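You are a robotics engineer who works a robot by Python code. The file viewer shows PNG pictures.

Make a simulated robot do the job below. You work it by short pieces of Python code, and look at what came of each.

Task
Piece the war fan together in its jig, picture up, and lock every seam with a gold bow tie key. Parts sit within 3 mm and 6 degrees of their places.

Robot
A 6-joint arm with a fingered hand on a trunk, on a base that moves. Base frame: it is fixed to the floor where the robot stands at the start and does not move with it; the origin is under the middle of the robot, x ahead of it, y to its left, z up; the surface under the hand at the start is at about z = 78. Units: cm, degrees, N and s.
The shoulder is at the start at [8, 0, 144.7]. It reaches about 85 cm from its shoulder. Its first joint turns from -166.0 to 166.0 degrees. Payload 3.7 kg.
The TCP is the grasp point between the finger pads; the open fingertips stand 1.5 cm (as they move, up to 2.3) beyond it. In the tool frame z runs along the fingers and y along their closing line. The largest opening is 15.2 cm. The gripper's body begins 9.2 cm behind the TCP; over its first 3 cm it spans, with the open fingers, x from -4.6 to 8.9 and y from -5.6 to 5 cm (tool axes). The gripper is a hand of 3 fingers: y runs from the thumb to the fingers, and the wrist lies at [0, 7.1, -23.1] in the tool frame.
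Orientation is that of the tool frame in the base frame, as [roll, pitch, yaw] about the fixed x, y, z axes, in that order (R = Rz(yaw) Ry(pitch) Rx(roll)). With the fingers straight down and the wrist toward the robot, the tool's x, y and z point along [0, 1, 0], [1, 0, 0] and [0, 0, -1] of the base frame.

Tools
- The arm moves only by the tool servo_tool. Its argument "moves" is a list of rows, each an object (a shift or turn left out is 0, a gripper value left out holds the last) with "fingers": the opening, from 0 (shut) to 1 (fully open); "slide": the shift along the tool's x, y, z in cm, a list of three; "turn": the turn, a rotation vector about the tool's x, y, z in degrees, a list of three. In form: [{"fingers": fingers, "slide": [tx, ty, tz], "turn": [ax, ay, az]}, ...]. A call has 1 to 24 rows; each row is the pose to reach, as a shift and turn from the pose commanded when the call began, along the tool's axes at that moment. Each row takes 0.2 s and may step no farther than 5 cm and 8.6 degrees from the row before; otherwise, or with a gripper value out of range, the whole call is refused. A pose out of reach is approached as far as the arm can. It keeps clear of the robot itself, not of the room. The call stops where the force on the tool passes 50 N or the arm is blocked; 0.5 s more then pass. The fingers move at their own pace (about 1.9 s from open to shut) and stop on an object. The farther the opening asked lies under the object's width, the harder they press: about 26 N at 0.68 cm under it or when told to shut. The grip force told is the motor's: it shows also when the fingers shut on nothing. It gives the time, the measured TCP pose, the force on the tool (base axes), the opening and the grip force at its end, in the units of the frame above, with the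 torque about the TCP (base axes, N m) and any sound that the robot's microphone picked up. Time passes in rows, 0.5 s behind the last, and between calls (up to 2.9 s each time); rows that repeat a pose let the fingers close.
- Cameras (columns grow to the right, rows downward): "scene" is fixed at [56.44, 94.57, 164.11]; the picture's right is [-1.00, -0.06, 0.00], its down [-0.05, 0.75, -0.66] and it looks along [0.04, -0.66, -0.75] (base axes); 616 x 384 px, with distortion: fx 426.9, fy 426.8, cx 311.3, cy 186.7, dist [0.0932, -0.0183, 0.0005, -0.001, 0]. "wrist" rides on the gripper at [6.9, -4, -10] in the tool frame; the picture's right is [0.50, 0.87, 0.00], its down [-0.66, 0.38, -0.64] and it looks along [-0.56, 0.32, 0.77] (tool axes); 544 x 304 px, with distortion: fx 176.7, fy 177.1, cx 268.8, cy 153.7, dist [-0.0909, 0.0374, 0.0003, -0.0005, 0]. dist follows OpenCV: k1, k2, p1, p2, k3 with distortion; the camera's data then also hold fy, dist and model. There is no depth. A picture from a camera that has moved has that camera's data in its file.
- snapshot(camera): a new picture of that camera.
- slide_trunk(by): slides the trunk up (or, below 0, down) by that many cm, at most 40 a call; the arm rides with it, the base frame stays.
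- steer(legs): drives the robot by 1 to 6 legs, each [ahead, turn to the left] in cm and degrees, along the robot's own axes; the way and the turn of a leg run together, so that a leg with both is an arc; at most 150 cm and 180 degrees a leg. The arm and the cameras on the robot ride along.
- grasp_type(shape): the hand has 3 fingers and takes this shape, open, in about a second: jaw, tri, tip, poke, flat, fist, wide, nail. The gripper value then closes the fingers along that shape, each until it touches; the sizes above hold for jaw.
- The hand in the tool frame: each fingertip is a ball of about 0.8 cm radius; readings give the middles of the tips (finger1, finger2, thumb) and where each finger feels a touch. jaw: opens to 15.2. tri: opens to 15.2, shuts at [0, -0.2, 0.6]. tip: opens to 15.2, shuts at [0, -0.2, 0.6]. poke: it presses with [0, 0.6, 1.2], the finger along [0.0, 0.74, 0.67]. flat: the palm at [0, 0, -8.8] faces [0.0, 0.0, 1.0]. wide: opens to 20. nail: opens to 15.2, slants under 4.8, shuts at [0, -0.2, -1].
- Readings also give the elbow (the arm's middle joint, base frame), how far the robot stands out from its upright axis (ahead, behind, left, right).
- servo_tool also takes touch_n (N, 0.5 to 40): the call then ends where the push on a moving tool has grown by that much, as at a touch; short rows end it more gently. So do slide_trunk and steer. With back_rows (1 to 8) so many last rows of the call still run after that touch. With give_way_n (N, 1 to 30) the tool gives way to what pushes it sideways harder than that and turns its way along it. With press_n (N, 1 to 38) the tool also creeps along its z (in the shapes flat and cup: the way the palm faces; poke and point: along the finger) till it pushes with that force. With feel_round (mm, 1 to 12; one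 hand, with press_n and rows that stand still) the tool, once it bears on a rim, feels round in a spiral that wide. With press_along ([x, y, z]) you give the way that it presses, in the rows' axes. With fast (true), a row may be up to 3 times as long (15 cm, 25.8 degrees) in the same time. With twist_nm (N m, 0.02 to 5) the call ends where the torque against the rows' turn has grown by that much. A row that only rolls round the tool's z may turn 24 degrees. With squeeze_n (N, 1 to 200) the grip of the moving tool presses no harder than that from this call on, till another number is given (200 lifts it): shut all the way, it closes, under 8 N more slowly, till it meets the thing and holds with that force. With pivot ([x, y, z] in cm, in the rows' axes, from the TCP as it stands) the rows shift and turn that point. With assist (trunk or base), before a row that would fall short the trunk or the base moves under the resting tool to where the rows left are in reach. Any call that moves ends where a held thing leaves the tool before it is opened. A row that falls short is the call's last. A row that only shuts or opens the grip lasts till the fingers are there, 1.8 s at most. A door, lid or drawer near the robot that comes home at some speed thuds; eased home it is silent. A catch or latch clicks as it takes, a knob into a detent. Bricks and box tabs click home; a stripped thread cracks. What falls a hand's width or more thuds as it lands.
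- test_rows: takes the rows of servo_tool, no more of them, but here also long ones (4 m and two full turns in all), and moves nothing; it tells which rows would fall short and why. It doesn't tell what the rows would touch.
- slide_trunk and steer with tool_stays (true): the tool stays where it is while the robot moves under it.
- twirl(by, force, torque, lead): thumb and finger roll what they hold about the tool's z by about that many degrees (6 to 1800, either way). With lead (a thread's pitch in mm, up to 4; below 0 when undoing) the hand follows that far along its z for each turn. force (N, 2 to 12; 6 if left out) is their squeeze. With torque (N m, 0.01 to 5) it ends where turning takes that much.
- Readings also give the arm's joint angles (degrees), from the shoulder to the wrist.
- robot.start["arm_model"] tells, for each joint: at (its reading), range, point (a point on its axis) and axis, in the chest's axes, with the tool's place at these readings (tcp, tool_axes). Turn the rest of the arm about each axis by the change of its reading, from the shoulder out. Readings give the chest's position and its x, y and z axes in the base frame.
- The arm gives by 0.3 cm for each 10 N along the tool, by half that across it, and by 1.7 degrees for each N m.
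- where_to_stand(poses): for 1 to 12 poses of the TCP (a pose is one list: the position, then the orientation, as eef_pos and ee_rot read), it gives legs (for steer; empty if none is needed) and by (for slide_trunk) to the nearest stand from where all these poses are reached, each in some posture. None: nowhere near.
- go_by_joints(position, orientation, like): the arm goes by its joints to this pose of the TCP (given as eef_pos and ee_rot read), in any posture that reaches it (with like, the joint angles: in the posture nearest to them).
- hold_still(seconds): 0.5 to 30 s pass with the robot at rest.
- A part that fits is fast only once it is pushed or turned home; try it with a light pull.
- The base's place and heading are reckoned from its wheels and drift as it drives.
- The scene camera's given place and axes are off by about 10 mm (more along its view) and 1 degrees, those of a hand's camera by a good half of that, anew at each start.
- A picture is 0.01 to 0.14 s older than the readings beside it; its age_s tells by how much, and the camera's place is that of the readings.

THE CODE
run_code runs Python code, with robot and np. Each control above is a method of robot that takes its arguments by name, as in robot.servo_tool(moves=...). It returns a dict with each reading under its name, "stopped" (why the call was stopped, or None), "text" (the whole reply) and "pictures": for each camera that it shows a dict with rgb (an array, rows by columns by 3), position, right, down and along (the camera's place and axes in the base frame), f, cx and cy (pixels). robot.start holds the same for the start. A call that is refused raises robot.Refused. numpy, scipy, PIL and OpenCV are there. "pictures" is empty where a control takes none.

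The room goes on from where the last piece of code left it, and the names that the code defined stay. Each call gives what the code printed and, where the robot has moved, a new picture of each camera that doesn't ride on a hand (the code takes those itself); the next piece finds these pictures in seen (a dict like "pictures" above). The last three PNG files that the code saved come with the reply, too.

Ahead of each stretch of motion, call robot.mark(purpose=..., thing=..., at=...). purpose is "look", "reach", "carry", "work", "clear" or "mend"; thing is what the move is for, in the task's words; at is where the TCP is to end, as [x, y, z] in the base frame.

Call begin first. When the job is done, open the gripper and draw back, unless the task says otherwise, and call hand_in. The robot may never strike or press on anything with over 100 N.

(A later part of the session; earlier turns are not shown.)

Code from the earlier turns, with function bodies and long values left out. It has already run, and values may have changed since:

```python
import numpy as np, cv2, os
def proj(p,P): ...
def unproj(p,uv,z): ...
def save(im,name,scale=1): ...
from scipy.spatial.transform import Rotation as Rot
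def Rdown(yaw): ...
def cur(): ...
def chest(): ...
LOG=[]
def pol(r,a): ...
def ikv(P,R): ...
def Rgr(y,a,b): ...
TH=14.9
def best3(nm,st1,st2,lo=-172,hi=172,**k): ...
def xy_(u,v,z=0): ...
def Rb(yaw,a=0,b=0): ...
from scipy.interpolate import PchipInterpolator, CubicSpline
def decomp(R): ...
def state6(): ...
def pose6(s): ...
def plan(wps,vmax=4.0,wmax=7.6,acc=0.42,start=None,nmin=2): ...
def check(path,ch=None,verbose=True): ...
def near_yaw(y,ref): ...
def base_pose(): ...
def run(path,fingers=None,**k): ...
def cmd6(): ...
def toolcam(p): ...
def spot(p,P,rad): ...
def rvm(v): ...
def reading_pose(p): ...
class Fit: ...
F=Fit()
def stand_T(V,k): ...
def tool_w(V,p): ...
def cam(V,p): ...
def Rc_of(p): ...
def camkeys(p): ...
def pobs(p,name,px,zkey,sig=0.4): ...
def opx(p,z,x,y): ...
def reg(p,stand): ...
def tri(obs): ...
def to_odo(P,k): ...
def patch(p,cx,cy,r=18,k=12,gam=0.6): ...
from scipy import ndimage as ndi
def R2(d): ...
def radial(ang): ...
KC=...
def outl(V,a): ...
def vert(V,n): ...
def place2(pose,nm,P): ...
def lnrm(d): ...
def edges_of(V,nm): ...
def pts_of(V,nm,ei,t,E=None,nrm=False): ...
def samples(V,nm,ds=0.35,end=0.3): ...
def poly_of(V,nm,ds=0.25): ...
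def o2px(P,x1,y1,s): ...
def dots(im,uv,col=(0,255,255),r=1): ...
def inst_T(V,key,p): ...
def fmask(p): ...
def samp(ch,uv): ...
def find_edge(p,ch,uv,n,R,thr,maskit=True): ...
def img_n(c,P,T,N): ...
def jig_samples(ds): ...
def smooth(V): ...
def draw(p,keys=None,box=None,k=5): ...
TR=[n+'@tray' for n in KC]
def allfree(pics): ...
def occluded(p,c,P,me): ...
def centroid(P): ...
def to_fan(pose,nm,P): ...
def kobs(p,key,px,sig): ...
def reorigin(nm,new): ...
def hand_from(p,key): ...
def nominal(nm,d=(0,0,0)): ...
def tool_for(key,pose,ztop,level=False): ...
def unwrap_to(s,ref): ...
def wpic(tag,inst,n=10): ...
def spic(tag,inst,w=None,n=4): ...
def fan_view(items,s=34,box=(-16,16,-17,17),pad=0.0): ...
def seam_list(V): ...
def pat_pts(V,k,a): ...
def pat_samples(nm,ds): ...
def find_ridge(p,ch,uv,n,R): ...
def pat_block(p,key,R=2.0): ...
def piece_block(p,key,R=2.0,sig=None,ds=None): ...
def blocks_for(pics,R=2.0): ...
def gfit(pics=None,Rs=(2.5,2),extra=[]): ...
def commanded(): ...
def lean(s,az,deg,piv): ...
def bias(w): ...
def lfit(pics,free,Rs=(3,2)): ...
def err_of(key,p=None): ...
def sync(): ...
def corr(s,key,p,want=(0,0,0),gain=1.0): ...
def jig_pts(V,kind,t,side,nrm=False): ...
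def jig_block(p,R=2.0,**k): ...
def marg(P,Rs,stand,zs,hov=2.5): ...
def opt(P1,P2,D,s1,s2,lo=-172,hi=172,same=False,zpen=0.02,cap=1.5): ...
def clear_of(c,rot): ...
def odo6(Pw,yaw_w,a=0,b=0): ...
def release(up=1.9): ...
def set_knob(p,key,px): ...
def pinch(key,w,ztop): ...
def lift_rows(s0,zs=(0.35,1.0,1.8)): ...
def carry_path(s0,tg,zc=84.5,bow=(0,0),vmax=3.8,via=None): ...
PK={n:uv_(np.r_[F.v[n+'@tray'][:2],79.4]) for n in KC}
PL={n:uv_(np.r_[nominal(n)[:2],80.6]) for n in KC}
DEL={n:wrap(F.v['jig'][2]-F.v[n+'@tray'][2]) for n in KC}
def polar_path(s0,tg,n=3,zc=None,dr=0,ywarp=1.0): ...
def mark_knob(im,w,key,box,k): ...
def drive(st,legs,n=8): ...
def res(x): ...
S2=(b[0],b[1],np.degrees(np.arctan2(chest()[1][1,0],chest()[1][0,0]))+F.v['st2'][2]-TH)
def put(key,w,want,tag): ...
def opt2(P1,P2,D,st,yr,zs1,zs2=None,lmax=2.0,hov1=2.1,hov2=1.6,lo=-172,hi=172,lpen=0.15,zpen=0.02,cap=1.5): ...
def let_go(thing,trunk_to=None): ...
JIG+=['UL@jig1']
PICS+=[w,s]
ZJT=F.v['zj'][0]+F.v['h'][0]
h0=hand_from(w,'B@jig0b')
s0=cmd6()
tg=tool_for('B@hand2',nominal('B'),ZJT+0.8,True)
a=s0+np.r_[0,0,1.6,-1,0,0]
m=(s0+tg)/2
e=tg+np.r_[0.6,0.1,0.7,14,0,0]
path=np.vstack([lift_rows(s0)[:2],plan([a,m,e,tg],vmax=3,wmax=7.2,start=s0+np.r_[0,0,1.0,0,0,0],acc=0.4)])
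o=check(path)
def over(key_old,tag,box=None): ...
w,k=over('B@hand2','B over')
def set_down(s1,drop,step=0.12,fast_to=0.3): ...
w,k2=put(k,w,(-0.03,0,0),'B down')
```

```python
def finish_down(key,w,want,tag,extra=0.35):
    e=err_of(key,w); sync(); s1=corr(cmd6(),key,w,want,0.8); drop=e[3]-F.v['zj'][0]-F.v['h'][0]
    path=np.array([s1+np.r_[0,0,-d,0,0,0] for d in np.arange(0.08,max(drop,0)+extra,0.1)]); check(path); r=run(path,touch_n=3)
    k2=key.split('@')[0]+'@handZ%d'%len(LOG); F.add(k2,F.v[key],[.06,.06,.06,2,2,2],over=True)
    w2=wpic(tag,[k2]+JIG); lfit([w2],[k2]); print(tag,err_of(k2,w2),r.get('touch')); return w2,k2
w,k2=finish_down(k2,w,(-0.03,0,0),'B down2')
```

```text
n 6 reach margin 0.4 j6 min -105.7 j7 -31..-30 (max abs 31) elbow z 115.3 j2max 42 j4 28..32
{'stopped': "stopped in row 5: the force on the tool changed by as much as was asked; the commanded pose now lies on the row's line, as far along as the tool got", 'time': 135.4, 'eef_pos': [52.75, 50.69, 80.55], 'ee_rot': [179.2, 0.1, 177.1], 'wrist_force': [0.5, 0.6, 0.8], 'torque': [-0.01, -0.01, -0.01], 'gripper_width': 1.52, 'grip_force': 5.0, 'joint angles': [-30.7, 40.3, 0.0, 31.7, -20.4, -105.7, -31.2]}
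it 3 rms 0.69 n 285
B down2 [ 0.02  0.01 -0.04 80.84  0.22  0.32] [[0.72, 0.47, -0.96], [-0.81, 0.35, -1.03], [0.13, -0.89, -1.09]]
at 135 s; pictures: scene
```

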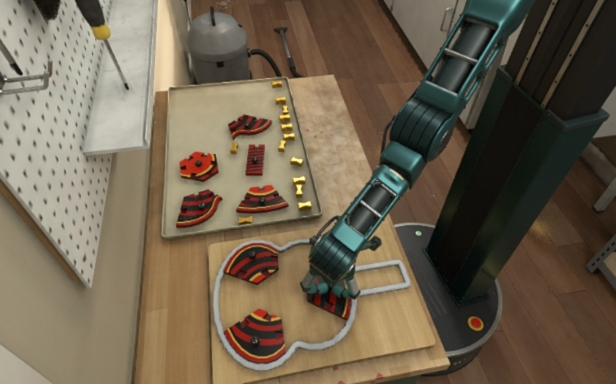

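```python
PICS+=[w]; F.add('B@jig1',nominal('B',(0.02,0.01,-0.04)),[.15,.15,1.5],over=True); w['inst']=['B@jig1']+JIG
zs=chest()[0][2]
for y in (300,310,320,330,340):
    a=marg(PK['H'],Rdown(y)[None],S2,zs,3.5); b=marg(PL['H'],Rdown(y+DEL['H'])[None],S2,zs,3); print(y,np.round(a,1).ravel(),np.round(b,1).ravel())
rel=release(); s1=rel[-1]
hv=odo6(np.r_[F.v['H@tray'][:2],81.5],318+TH); hv[3]=s1[3]-((s1[3]-hv[3])%360); print(s1.round(1),hv.round(1))
c,Rc=chest(); SH=(c+Rc@np.array([8,0,0]))[:2]
def via(r,az,z,yaw,a=0,b=0): return np.r_[SH+pol(r,az),z,yaw,a,b]
def rth(s): d=s[:2]-SH; return np.linalg.norm(d),np.degrees(np.arctan2(d[1],d[0]))
print(rth(s1),rth(hv))
def glide(s0,tg,rs,zs_,ys,azs=None):
    """via points at even fractions: radii, heights, yaw fractions"""
    (r0_,a0),(r1,a1)=rth(s0),rth(tg); n=len(rs); out=[]
    for i in range(n):
        f=(i+1)/(n+1); fa=f if azs is None else azs[i]
        out.append(via(rs[i],a0+(a1-a0)*fa,zs_[i],s0[3]+(tg[3]-s0[3])*ys[i],*(s0[4:]+(tg[4:]-s0[4:])*f)))
    return out
path=plan(glide(s1,hv,[41.5,42,45.5,49],[83.3,83.5,83.5,83.2],[0.2,0.45,0.7,0.9],[0.2,0.45,0.72,0.93])+[hv],vmax=4.4,wmax=8.1,start=s1,acc=0.5); o=check(path); print(o[:,[5,6,7]].round(1).T)
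```

```text
300 [  1.6 106.1] [ 4.1 86.6]
310 [ 0.8 94. ] [ 2.2 78.7]
320 [-0.2 78.4] [ 0.4 70.7]
330 [-1.1 71.9] [-1.2 62.5]
340 [-2.1 65.6] [-2.7 53.9]
[ 52.8  50.6  82.4 177.1  -0.8  -0.1] [ 75.9  13.8  81.5 -25.9   0.    0. ]
(np.float64(43.01256111081569), np.float64(50.55832039405335)) (np.float64(50.570663656793855), np.float64(-4.0437879654698206))
n 27 reach margin 1.3 j6 min -122.2 j7 -32..91 (max abs 91) elbow z 113.1 j2max 38 j4 38..48
[[-113.2 -115.3 -117.6 -119.4 -120.8 -121.7 -122.1 -122.2 -121.9 -121.3 -120.3 -119.  -117.4 -115.3 -112.9 -110.2 -107.3 -104.3 -101.2  -98.   -94.6  -90.9  -87.
   -82.9  -77.6  -72.7  -70.2]
 [ -31.9  -28.   -22.8  -17.4  -11.8   -6.1   -0.3    5.6   11.6   17.4   23.1   28.7   34.    39.    43.8   48.5   53.    57.5   61.9   66.2   70.3   74.4   78.6
    83.2   87.1   90.    91.4]
 [   1.8    2.     2.1    2.3    2.4    2.5    2.5    2.6    2.6    2.7    2.7    2.7    2.7    2.7    2.5    2.4    2.3    2.2    2.2    2.1    2.1    2.     1.9
     1.9    1.7    1.4    1.3]]
at 135 s; pictures: scene
```

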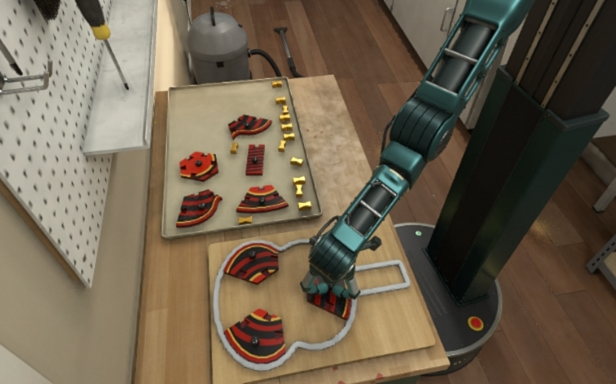

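```python
def margins(path):
    c,Rc=chest(); P=(path[:,:3]-c)@Rc; R=np.array([Rc.T@Rgr(*s[3:6]) for s in path])
    q,m,ez=ikv(P,R); return np.minimum.reduce([m,(q[:,5]+115)/3,(172-np.abs(q[:,6]))/3,(ez+c[2]-87)/2]),q
def auto_path(s0,tg,zc,leanok=False,cap=1.2,vmax=4.4,wmax=8.1,up=None,down=None,acc=0.5):
    """arc about the shoulder from s0 to tg at cruise height zc, shaped to keep clear of the joint limits"""
    from scipy.optimize import minimize
    (r0_,a0),(r1,a1)=rth(s0),rth(tg); fr=np.array([0.12,0.35,0.65,0.88])
    def mk(x):
        V=[]
        for i,f in enumerate(fr):
            z=zc if i in(1,2) else (max(s0[2],zc-0.5) if i==0 else max(tg[2]+1.2,zc-0.6))
            if s0[2]>zc: z=max(z,s0[2]+(zc-s0[2])*min(1,f*1.3))
            fy=f+x[8]*np.sin(np.pi*f)*0.1
            V.append(via(r0_+(r1-r0_)*f+x[i],a0+(a1-a0)*f,z,s0[3]+(tg[3]-s0[3])*fy,*(s0[4:]+(tg[4:]-s0[4:])*f+[x[4+i]*leanok,0])))
        return V
    def dense(x):
        W=np.array([s0]+mk(x)+[tg]); return PchipInterpolator(np.r_[0,fr,1],W,axis=0)(np.linspace(0,1,25))
    def cost(x):
        m,_=margins(dense(x)); return 30*np.sum(np.clip(cap-m[1:-1],0,None)**2)+0.03*np.sum(np.diff(np.r_[0,x[:4],0])**2)+0.03*np.sum(x[4:8]**2)+0.3*x[8]**2+100*max(0,abs(x[8])-2.8)**2
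    x=minimize(cost,np.zeros(9),method='BFGS',options=dict(maxiter=40,eps=1e-3)).x
    path=plan((up or [])+mk(x)+(down or [])+[tg],vmax=vmax,wmax=wmax,start=s0,acc=acc); m,q=margins(path); print('shape',x.round(1),'worst margin %.2f'%m.min()); check(path)
    return path,m.min()
hv=odo6(np.r_[F.v['H@tray'][:2],81.5],303+TH); hv[3]=s1[3]-((s1[3]-hv[3])%360)
path,m=auto_path(s1,hv,83.6,True); print(path.round(1)[::3])
```

```text
shape [ 2.2 -0.7  1.3  1.9 -7.5 -2.6  0.5 -0.6  1.1] worst margin 1.01
n 29 reach margin 1.1 j6 min -112.0 j7 -32..108 (max abs 108) elbow z 112.2 j2max 42 j4 36..48
[[ 53.4  50.6  82.5 174.   -1.8  -0.1]
 [ 57.3  49.9  82.9 152.4  -7.3  -0.1]
 [ 60.   48.3  83.3 128.4  -7.7  -0.1]
 [ 61.7  44.9  83.5 104.5  -5.5  -0.1]
 [ 63.6  41.   83.6  80.6  -3.2  -0.1]
 [ 66.7  37.5  83.6  56.6  -1.6  -0.1]
 [ 70.4  33.8  83.6  32.7  -0.2  -0. ]
 [ 73.6  29.   83.6   8.7   0.2  -0. ]
 [ 76.6  22.2  83.2 -15.3  -0.6  -0. ]
 [ 76.2  14.9  81.9 -37.7  -0.2  -0. ]]
at 135 s; pictures: none, as the robot has not moved
```

```python
def rows_of(poses,base=None,fingers=None):
    p0,Rb_=cur() if base is None else base; rows=[]; prev=np.zeros(3)
    for i,(p,R) in enumerate(poses):
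        v=np.degrees(Rot.from_matrix(Rb_.T@R).as_rotvec()); a=np.linalg.norm(v)
        if a>90:
            v2=v*(a-360)/a
            if np.linalg.norm(v2-prev)<np.linalg.norm(v-prev): v=v2
        prev=v; row={'slide':[float(x) for x in Rb_.T@(np.array(p)-p0)],'turn':[float(x) for x in v]}
        if fingers is not None:
            f=fingers[i] if hasattr(fingers,'__len__') else fingers
            if f is not None: row['fingers']=float(f)
        rows.append(row)
    return rows
path,m=auto_path(s1,hv,83.6,True,wmax=10.3,vmax=4.8); print(len(path))
print(robot.test_rows(moves=rows_of([pose6(s) for s in path],base=base_pose()))['text'][:300])
```

```text
shape [ 2.2 -0.7  1.3  1.9 -7.5 -2.6  0.5 -0.6  1.1] worst margin 1.02
n 23 reach margin 1.1 j6 min -111.9 j7 -31..108 (max abs 108) elbow z 112.2 j2max 42 j4 36..48
23
every row is in reach
fingertips at the last pose, as now bent (base frame): [[76.5, 12.5, 82.6], [74.6, 14.2, 82.6], [77.0, 15.1, 82.7]]
at 135 s; pictures: scene
```

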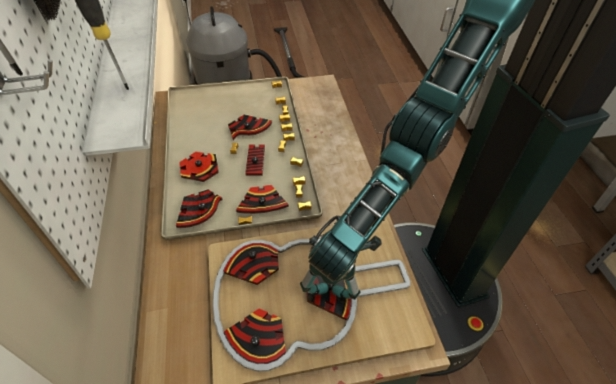

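```python
OPEN=0.2
r=let_go('bottom piece of the war fan')
robot.mark(purpose='reach',thing='handle of the war fan',at=[float(hv[0]),float(hv[1]),79.4])
try: r=run(path,fast=True)
except robot.Refused as e: print('refused',e)
def arrive(nm,tag):
    w=wpic(tag,TR); s=spic(tag,JIG); PICS.extend([w,s]); lfit([w],[nm+'@tray']); F.show(nm+'@tray',w['id'])
    lfit([s],[k for k in JIG if k!='jig'],Rs=(1.6,)); print({k:err_of(k)[:3] for k in JIG if k!='jig'})
    save(mark_knob(draw(w,k=3),w,nm+'@tray',(0,0,0,0),3),'d1.png'); return w
def newjig(nm,key_from):
    k=nm+'@jig%d'%(100+len(LOG)); F.add(k,F.v[key_from],[.12,.12,1.0],over=True)
    JIG[:]=[x for x in JIG if not x.startswith(nm+'@')]+[k]; return k
newjig('B','B@jig1')
w=arrive('H','H hover')
```

```text
{'stopped': None, 'time': 137.8, 'eef_pos': [52.67, 50.52, 82.39], 'ee_rot': [179.3, 0.2, 177.1], 'wrist_force': [0.5, -1.2, -0.8], 'torque': [-0.01, 0.04, -0.01], 'gripper_width': 3.07, 'grip_force': 0.2, 'joint angles': [-30.7, 36.9, 0.0, 42.8, -21.4, -112.8, -34.1]}
{'stopped': None, 'time': 143.0, 'eef_pos': [76.01, 13.96, 81.57], 'ee_rot': [-179.8, -0.4, -40.8], 'wrist_force': [0.3, -0.2, 0.6], 'torque': [-0.05, 0.0, 0.03], 'gripper_width': 3.07, 'grip_force': 0.0, 'joint angles': [35.6, 32.7, 0.0, 48.5, 38.4, -64.1, 107.6]}
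it 2 rms 0.51 n 243
H@tray [ 77.48  12.68 -84.99] +- [0.01 0.02 0.15]
w33 [-0.1   0.13  0.02  0.01 -0.15 -0.05] +- [0.01 0.01 0.01 0.04 0.06 0.02]
it 3 rms 0.66 n 292
{'UR@jig2': array([ 0.02, -0.06,  0.17]), 'UL@jig2': array([0.05, 0.08, 0.08]), 'B@jig133': array([ 0.03,  0.02, -0.35])}
knob px 270.8 136.1
at 143 s; pictures: scene, d1.png
```

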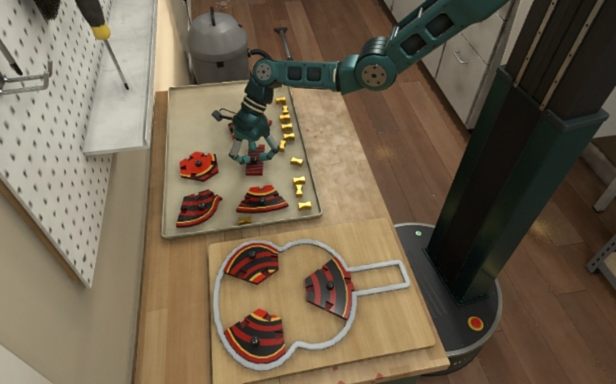

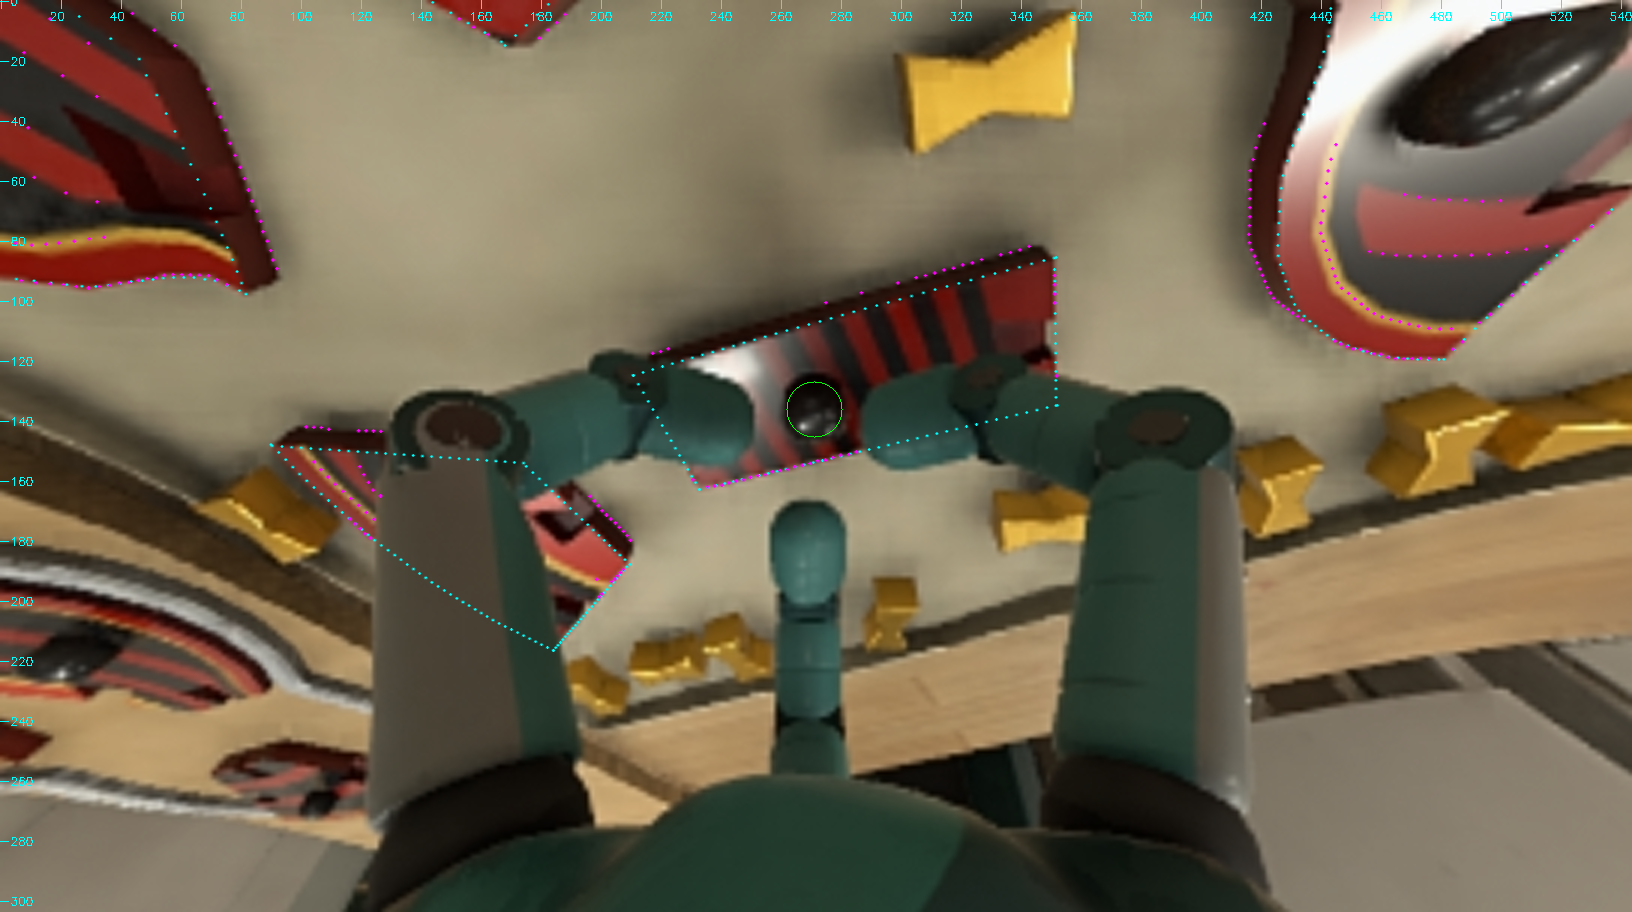

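```python
def grab(nm,w):
    r=pinch(nm+'@tray',w,F.v['ztop'][0]); k=nm+'@tray2'; F.add(k,F.v[nm+'@tray'],[.2,.2,2],over=True); TR.remove(nm+'@tray')
    w=wpic(nm+' grip',[k]+TR); lfit([w],[k]); h0=hand_from(w,k); print(h0.round(2)); F.add(nm+'@hand',h0,[.06,.06,.06,2,2,2],over=True); PICS.append(w)
    save(draw(w,box=(130,420,40,260),k=5),'d2.png')
    ft=np.array(r['fingertips']); good=r['gripper_width']>1.3 and r['grip_force']>3.5 and np.linalg.norm(ft[:,:2]-ft[:,:2].mean(0),axis=1).mean()>1.35
    print('grip good',good); return good
def carry_to(key,hover,sign,zc=84.2,want=(0,0,0),lvl=True):
    nm=key.split('@')[0]; sync(); s0=cmd6()
    tg=tool_for(key,nominal(nm,want),ZJT+hover,lvl); d=(tg[3]-s0[3])%360; tg[3]=s0[3]+(d if sign>0 else d-360)
    s1=s0+np.r_[0,0,1.0,0,0,0]
    path,m=auto_path(s1,tg,zc,False,vmax=4.0,wmax=7.8,up=[s0+np.r_[0,0,2.3,0,0,0]],acc=0.42)
    return np.vstack([lift_rows(s0)[:2],path]),m
if grab('H',w):
    path,m=carry_to('H@hand',1.4,+1); print(len(path)); print(path.round(1))
```

```text
shift [ 0.   -0.23 -2.19]
n 10 reach margin 1.1 j6 min -63.0 j7 107..101 (max abs 107) elbow z 112.4 j2max 36 j4 35..46
{'stopped': "stopped in row 9: the force on the tool changed by as much as was asked; the commanded pose now lies on the row's line, as far along as the tool got", 'time': 145.3, 'eef_pos': [76.08, 13.63, 79.45], 'ee_rot': [-179.9, -0.4, -40.7], 'wrist_force': [0.0, 0.3, 0.8], 'torque': [-0.01, 0.01, 0.0], 'gripper_width': 3.07, 'grip_force': 0.1, 'joint angles': [35.9, 35.5, 0.0, 38.2, 41.0, -58.6, 101.9]}
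{'stopped': None, 'time': 146.8, 'eef_pos': [76.07, 13.65, 79.39], 'ee_rot': [-179.9, -0.3, -40.7], 'wrist_force': [0.5, -0.4, 2.7], 'torque': [0.0, -0.01, -0.03], 'gripper_width': 1.44, 'grip_force': 4.9, 'joint angles': [35.8, 35.5, 0.0, 38.0, 41.0, -58.4, 101.8]}
[[1.29, 0.68, -1.01], [-1.3, 0.73, -1.05], [-0.08, -1.61, -0.98]] [[0.87, 0.49, -0.81], [-0.79, 0.47, -1.03], [-0.1, -1.0, -0.84]]
it 2 rms 0.47 n 198
[  0.02   0.07  -0.21  -0.21  -0.53 -43.19]
grip good True
shape [0. 0. 0. 0. 0. 0. 0. 0. 0.] worst margin 2.60
n 16 reach margin 2.6 j6 min -101.6 j7 107..86 (max abs 109) elbow z 105.5 j2max 33 j4 47..91
18
[[ 76.1  13.7  79.6 -40.7   0.1   0.3]
 [ 76.1  13.7  80.3 -40.7   0.1   0.3]
 [ 76.1  13.7  81.6 -40.7   0.1   0.3]
 [ 75.5  15.8  82.9 -37.1   0.1   0.3]
 [ 74.3  19.5  83.6 -30.5   0.1   0.3]
 [ 72.9  23.2  83.9 -23.5   0.1   0.3]
 [ 71.   26.7  84.1 -16.6   0.1   0.4]
 [ 68.9  30.   84.2  -9.5   0.1   0.4]
 [ 66.5  33.2  84.2  -1.8   0.1   0.4]
 [ 63.8  36.1  84.2   5.7   0.2   0.4]
 [ 60.8  38.7  84.2  13.3   0.2   0.4]
 [ 57.8  41.   84.2  21.1   0.2   0.4]
 [ 54.6  42.7  84.2  28.8   0.2   0.5]
 [ 51.3  44.3  84.   36.5   0.2   0.5]
 [ 48.   45.4  83.8  44.3   0.2   0.5]
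 [ 44.7  46.1  83.2  52.    0.2   0.5]
 [ 42.5  46.5  82.4  57.2   0.2   0.5]
 [ 41.4  46.6  82.   59.8   0.2   0.5]]
at 147 s; pictures: scene, d2.png
```

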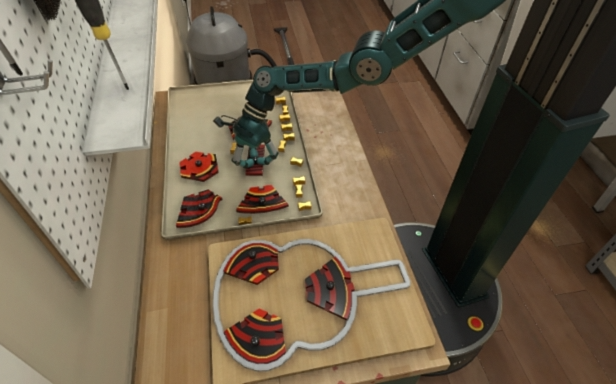

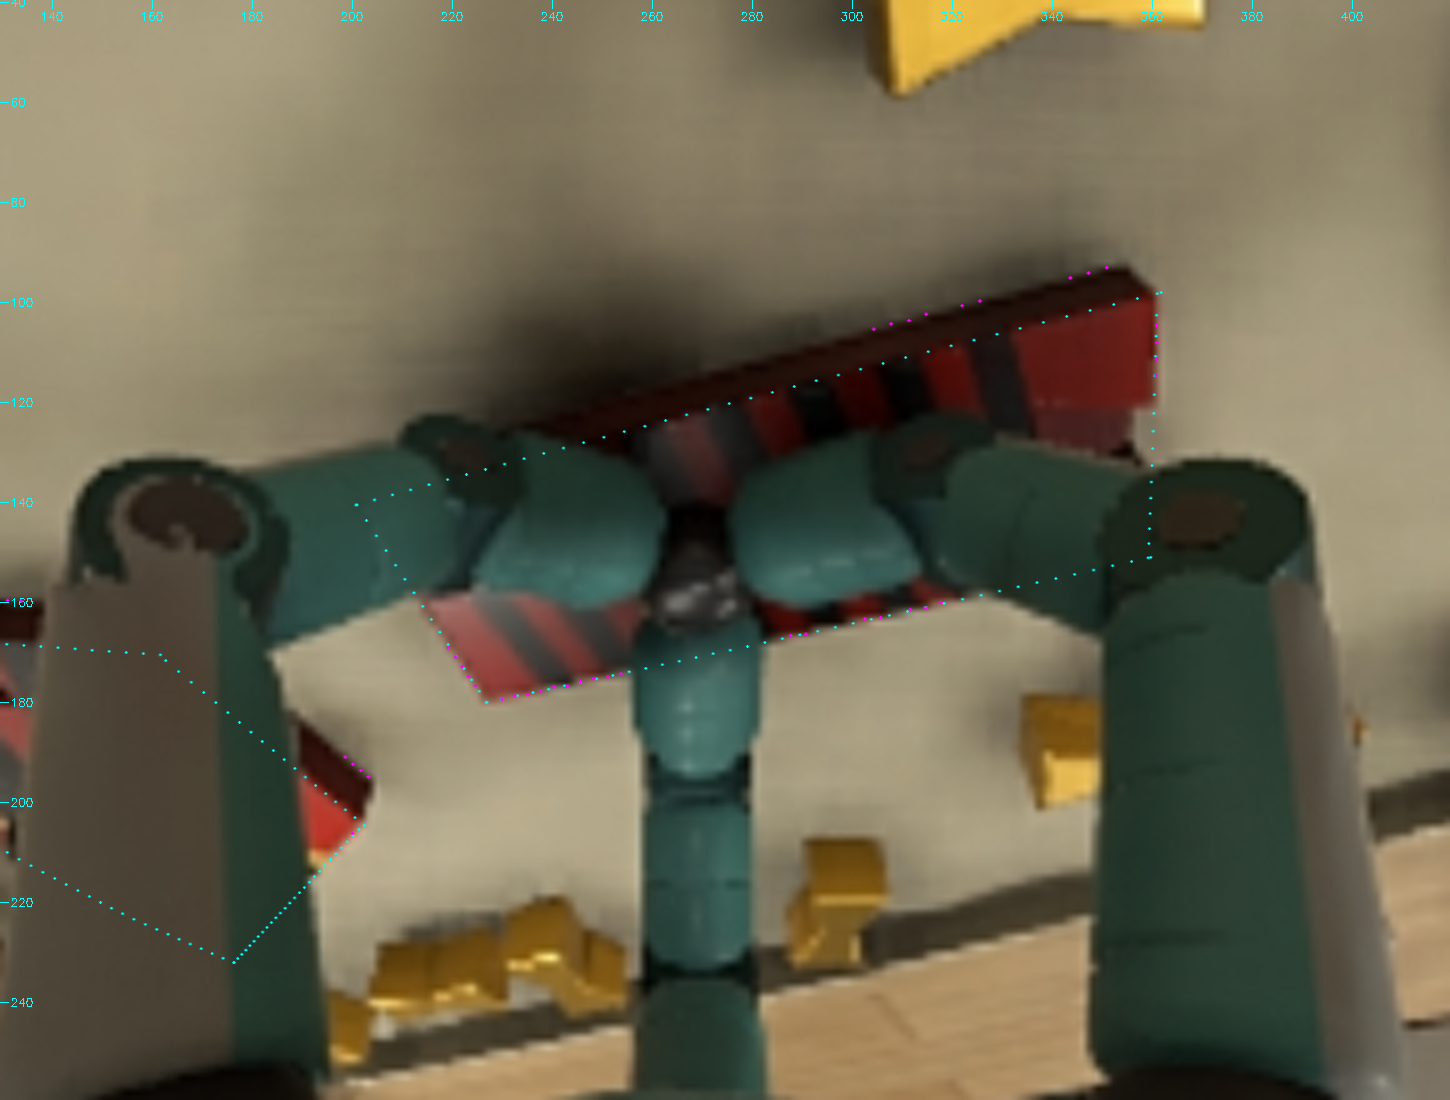

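```python
def learn_edges(p,key):
    nm=key.split('@')[0]; c=cam(F.v,p); Rw,tw=inst_T(F.v,key,p); ch=cv2.GaussianBlur(p['rgb'][...,0]-p['rgb'][...,1],(0,0),0.9)
    gx=cv2.Sobel(ch,cv2.CV_32F,1,0)/8; gy=cv2.Sobel(ch,cv2.CV_32F,0,1)/8
    e=cv2.Canny((gx*8).astype(np.int16),(gy*8).astype(np.int16),40,70,L2gradient=True)>0; e&=~ndi.binary_dilation(fmask(p),iterations=2)
    yy,xx=np.nonzero(e); uv=np.c_[xx,yy].astype(float); n=np.c_[gx[yy,xx],gy[yy,xx]]; n/=np.linalg.norm(n,axis=1,keepdims=True)
    off,ok,ci,co=find_edge(p,p['rgb'][...,0],uv,n,1.5,7); uv=uv+off[:,None]*n
    loc=lambda q:((unproj(c,q,tw[2])-tw)@Rw)[:,:2]+KC[nm]
    P=loc(uv); T=loc(uv+0.5*lnrm(n))-P; N=lnrm(T); N*=np.sign(np.sum(N*(loc(uv+0.5*n)-P),1))[:,None]
    pl=poly_of(F.v,nm).astype(np.float32); ok&=np.array([cv2.pointPolygonTest(pl,(float(a),float(b)),True)>0.35 for a,b in P])
    ok&=np.linalg.norm(uv-proj(c,tw+[0,0,0.4]),axis=1)>15
    ok&=P[:,0]<-16.2
    return P[ok][::2],N[ok][::2]
LE=[learn_edges(LOG[33],'H@tray'),learn_edges(LOG[34],'H@tray2')]; LEP=np.vstack([a for a,b in LE]); LEN=np.vstack([b for a,b in LE]); print(len(LEP))
def learned_block(p,key,R):
    V=F.v; nm='H'; c=cam(V,p); Rw,tw=inst_T(V,key,p); z=np.zeros(len(LEP))
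    P=np.c_[LEP-KC[nm],z]@Rw.T+tw; N=np.c_[LEN,z]@Rw.T; uv,n=img_n(c,P,np.cross(Rw[:,2],N),N); scale=np.abs(np.sum((proj(c,P+N)-uv)*n,1))
    off,ok,ci,co=find_edge(p,p['rgb'][...,0],uv,n,min(R,3),7); ok&=(scale>8)&(co[:,0]-co[:,1]>20)&~occluded(p,c,P,key)
    Q=LEP[ok]; n=n[ok]; m=uv[ok]+off[ok,None]*n
    def fn(V):
        if len(Q)==0: return np.zeros(0)
        Rw,tw=inst_T(V,key,p); return np.sum((proj(cam(V,p),np.c_[Q-KC[nm],0*Q[:,0]]@Rw.T+tw)-m)*n,1)/0.8
    me=p['meas']; me[key]=(np.vstack([me[key][0],m]),uv); return fn,camkeys(p)+[key]
def blocks_for(pics,R=2.0):
    B=[]
    for p in pics:
        Rr=R if p['id'][0]=='w' else min(R,1.6)
        for key in p.get('inst',[]):
            if key=='jig': B.append(jig_block(p,Rr))
            elif key[0]=='K': B.append(key_block(p,key,Rr))
            else:
                B.append(piece_block(p,key,Rr))
                if key[0]!='H': B.append(pat_block(p,key,Rr))
                elif p['id'][0]=='w' and 'tray' not in key: B.append(learned_block(p,key,Rr))
    return B
robot.mark(purpose='carry',thing='handle of the war fan',at=[float(path[-1][0]),float(path[-1][1]),80.6])
r=run(path)
w,k=over('H@hand','H over'); save(draw(w,box=(130,420,40,260),k=5),'d2.png')
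```

```text
162
{'stopped': None, 'time': 150.9, 'eef_pos': [41.32, 46.57, 82.03], 'ee_rot': [-179.7, -0.5, 59.7], 'wrist_force': [0.1, 0.9, -1.2], 'torque': [-0.01, -0.01, -0.01], 'gripper_width': 1.33, 'grip_force': 4.3, 'joint angles': [-24.3, 6.1, 0.0, 90.9, 40.6, -101.9, 85.9]}
it 2 rms 0.57 n 358
H@hand135 [  0.01   0.04  -0.19   0.58  -0.53 -43.31] +- [0.02 0.02 0.03 0.7  0.42 0.27]
w35 [-0.17  0.02  0.05  0.1  -0.04  0.08] +- [0.01 0.01 0.03 0.06 0.06 0.03]
H over [-0.27  0.08 -0.13 82.24  0.73 -0.51]
at 151 s; pictures: scene, d1.png, d2.png
```

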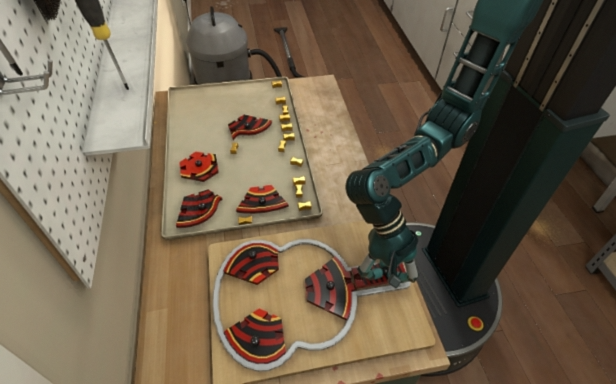

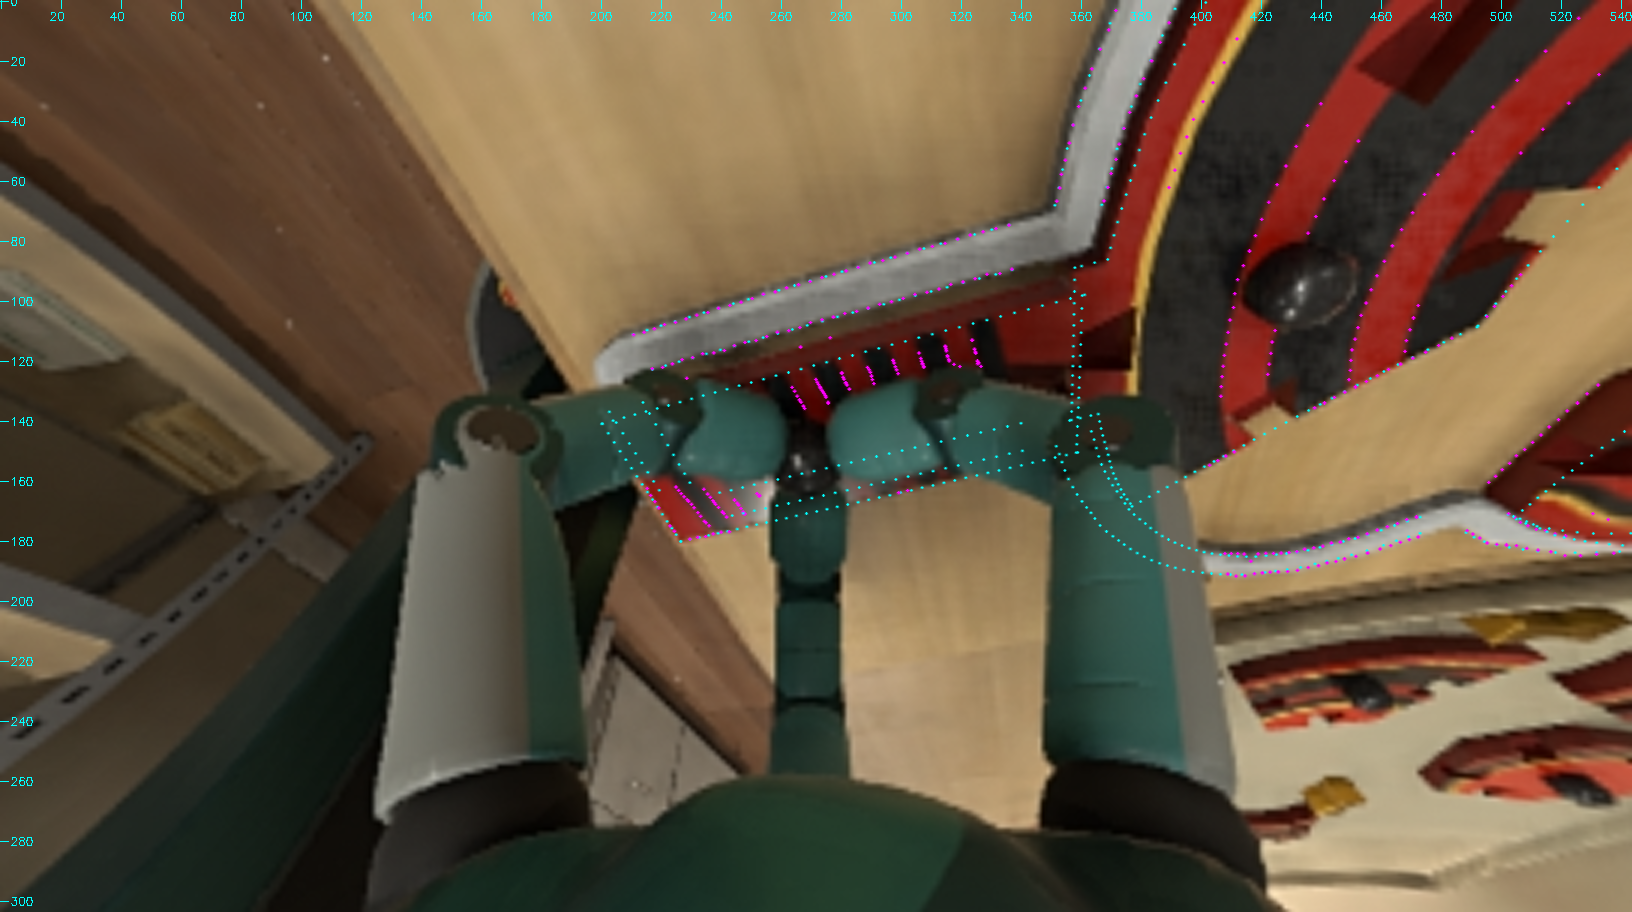

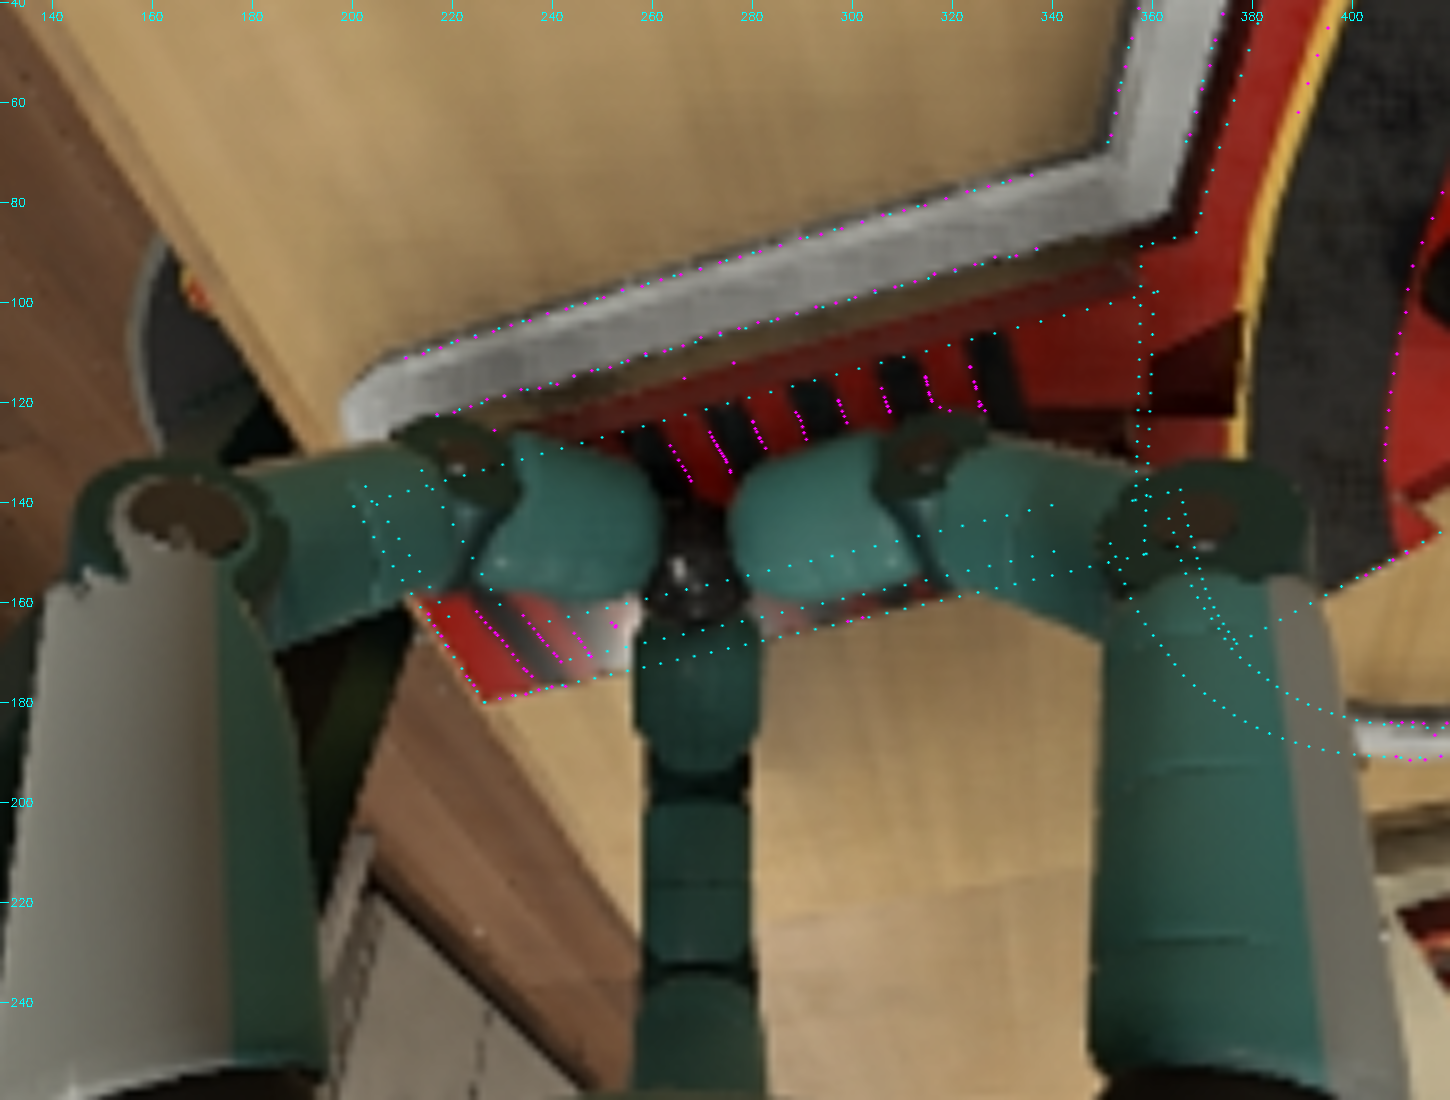

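```python
import inspect
sync(); s1=corr(cmd6(),k,w,(-0.02,0,0)); 
robot.mark(purpose='carry',thing='fan handle',at=[float(s1[0]),float(s1[1]),80.6])
path=np.array([s1+np.r_[0,0,-d,0,0,0] for d in (0.08,0.18)]); path[0,:2]=(cmd6()[:2]*0.35+s1[:2]*0.65); check(path); r=run(path)
w,k=over(k,'H over2')
```

```text
n 2 reach margin 12.8 j6 min -102.1 j7 85..85 (max abs 85) elbow z 105.4 j2max 7 j4 90..90
{'stopped': None, 'time': 151.8, 'eef_pos': [41.73, 46.59, 81.99], 'ee_rot': [-179.7, -0.5, 60.0], 'wrist_force': [-0.9, -1.1, 0.0], 'torque': [0.04, -0.04, -0.02], 'gripper_width': 1.33, 'grip_force': 5.6, 'joint angles': [-23.8, 6.7, 0.0, 89.9, 40.6, -102.2, 85.2]}
it 2 rms 0.55 n 371
H@hand136 [  0.02   0.03  -0.19   0.65  -0.76 -43.32] +- [0.01 0.01 0.03 0.68 0.41 0.24]
w36 [-0.23 -0.04  0.01  0.12  0.07  0.03] +- [0.01 0.01 0.02 0.06 0.06 0.03]
H over2 [ 0.05  0.04  0.17 82.18  1.06 -0.36]
at 152 s; pictures: scene, d1.png
```

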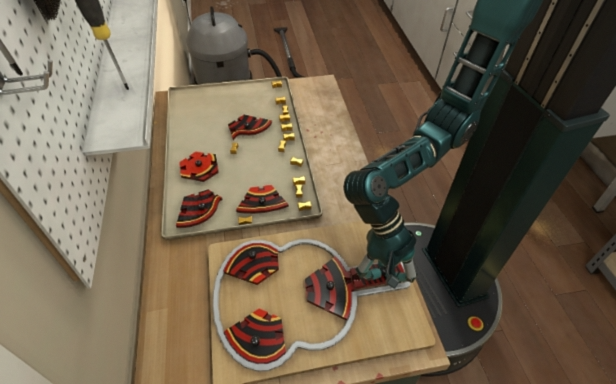

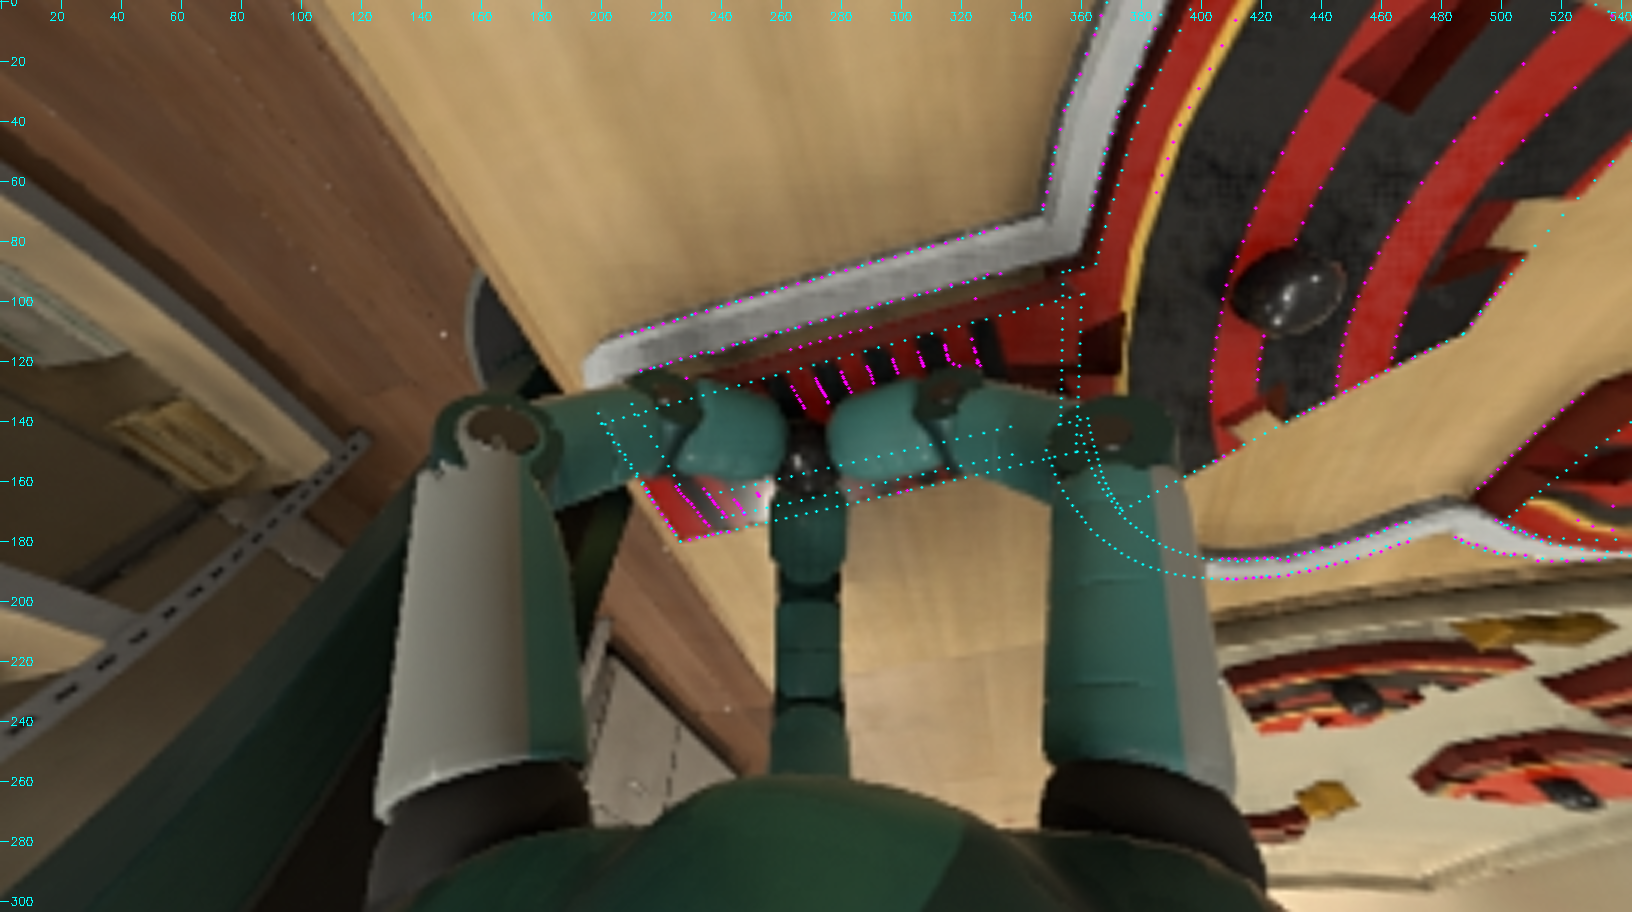

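```python
w,k2=put(k,w,(-0.02,0,0),'H down'); save(draw(w,k=3),'d1.png')
```

```text
n 12 reach margin 11.6 j6 min -101.8 j7 85..83 (max abs 85) elbow z 105.4 j2max 7 j4 86..90
{'stopped': "stopped in row 8: the force on the tool changed by as much as was asked; the commanded pose now lies on the row's line, as far along as the tool got", 'time': 153.9, 'eef_pos': [41.7, 46.62, 80.86], 'ee_rot': [-179.6, -0.3, 59.7], 'wrist_force': [2.4, 0.7, 1.3], 'torque': [-0.04, 0.03, 0.03], 'gripper_width': 1.42, 'grip_force': 5.2, 'joint angles': [-23.9, 6.6, 0.0, 87.8, 40.3, -100.1, 84.1]}
it 3 rms 0.62 n 310
H down [-0.01 -0.01 -0.43 81.08  1.04 -0.19] [[0.83, 0.51, -0.98], [-0.86, 0.43, -0.82], [0.08, -1.04, -0.91]]
at 154 s; pictures: scene, d1.png
```

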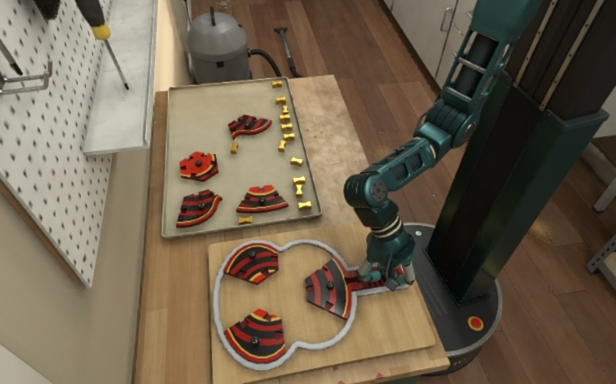

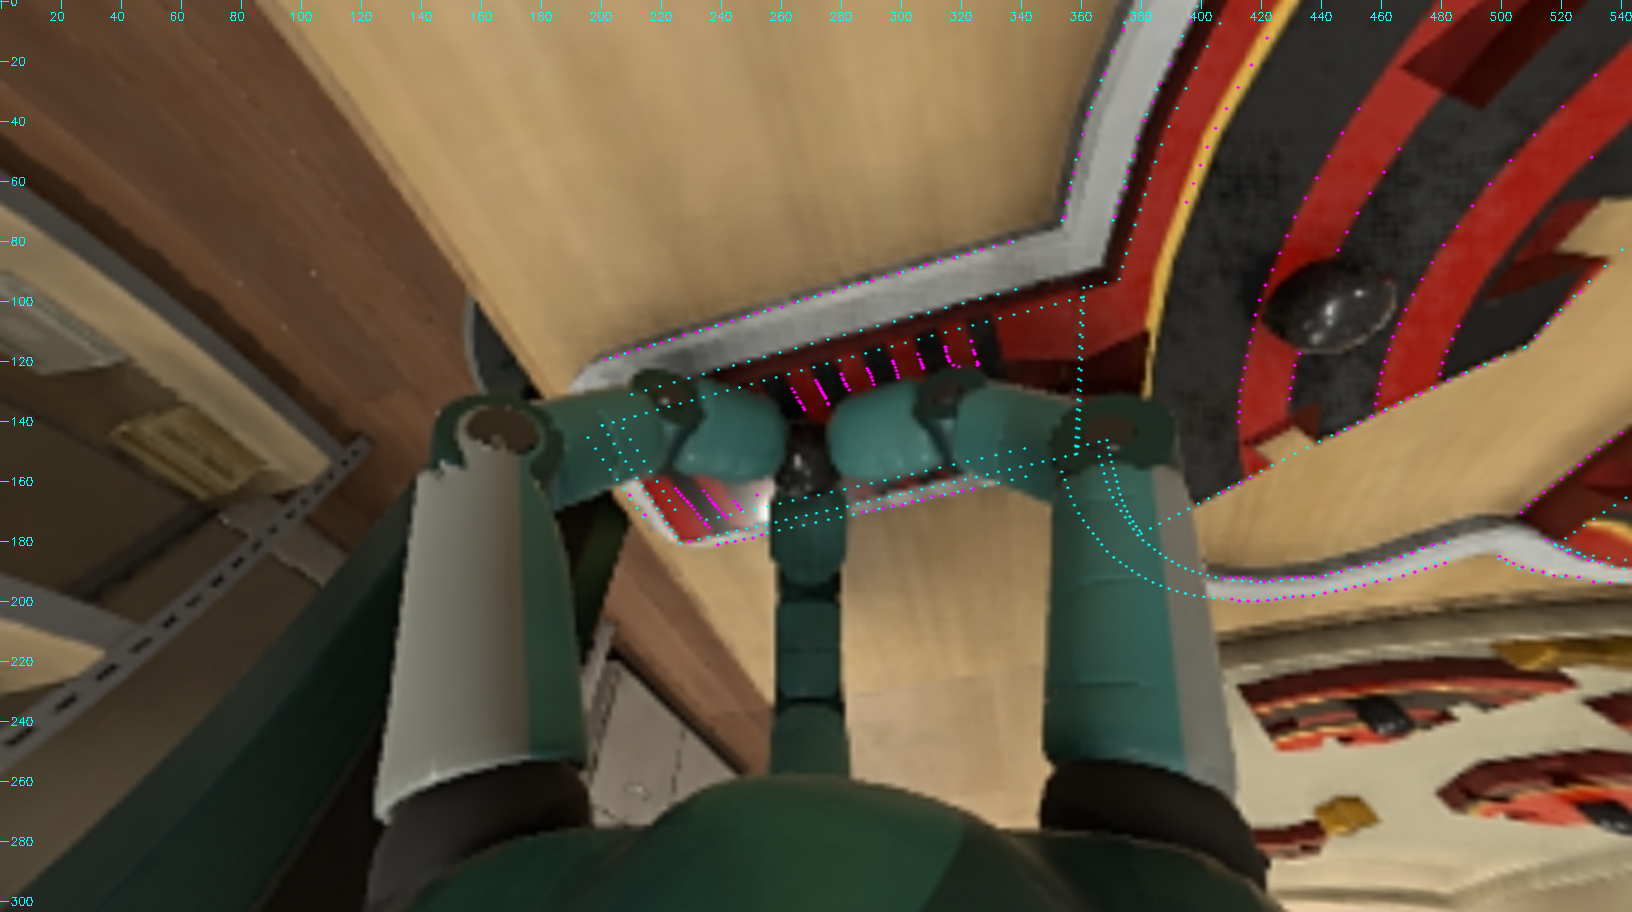

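```python
w,k2=finish_down(k2,w,(-0.02,0,0),'H down2',extra=0.25); save(draw(w,k=3),'d1.png')
```

```text
n 5 reach margin 11.7 j6 min -100.4 j7 84..83 (max abs 84) elbow z 105.4 j2max 7 j4 87..88
{'stopped': "stopped in row 4: the force on the tool changed by as much as was asked; the commanded pose now lies on the row's line, as far along as the tool got", 'time': 155.2, 'eef_pos': [41.7, 46.62, 80.83], 'ee_rot': [-179.6, -0.3, 60.1], 'wrist_force': [0.4, -0.2, 0.5], 'torque': [-0.03, 0.01, 0.0], 'gripper_width': 1.43, 'grip_force': 5.3, 'joint angles': [-23.9, 6.8, 0.0, 87.4, 40.3, -100.4, 83.6]}
it 3 rms 0.61 n 311
H down2 [ 0.   -0.03 -0.23 81.08  1.28 -0.14] [[0.83, 0.52, -1.02], [-0.81, 0.58, -0.74], [-0.03, -1.03, -0.86]]
at 155 s; pictures: scene, d1.png
```

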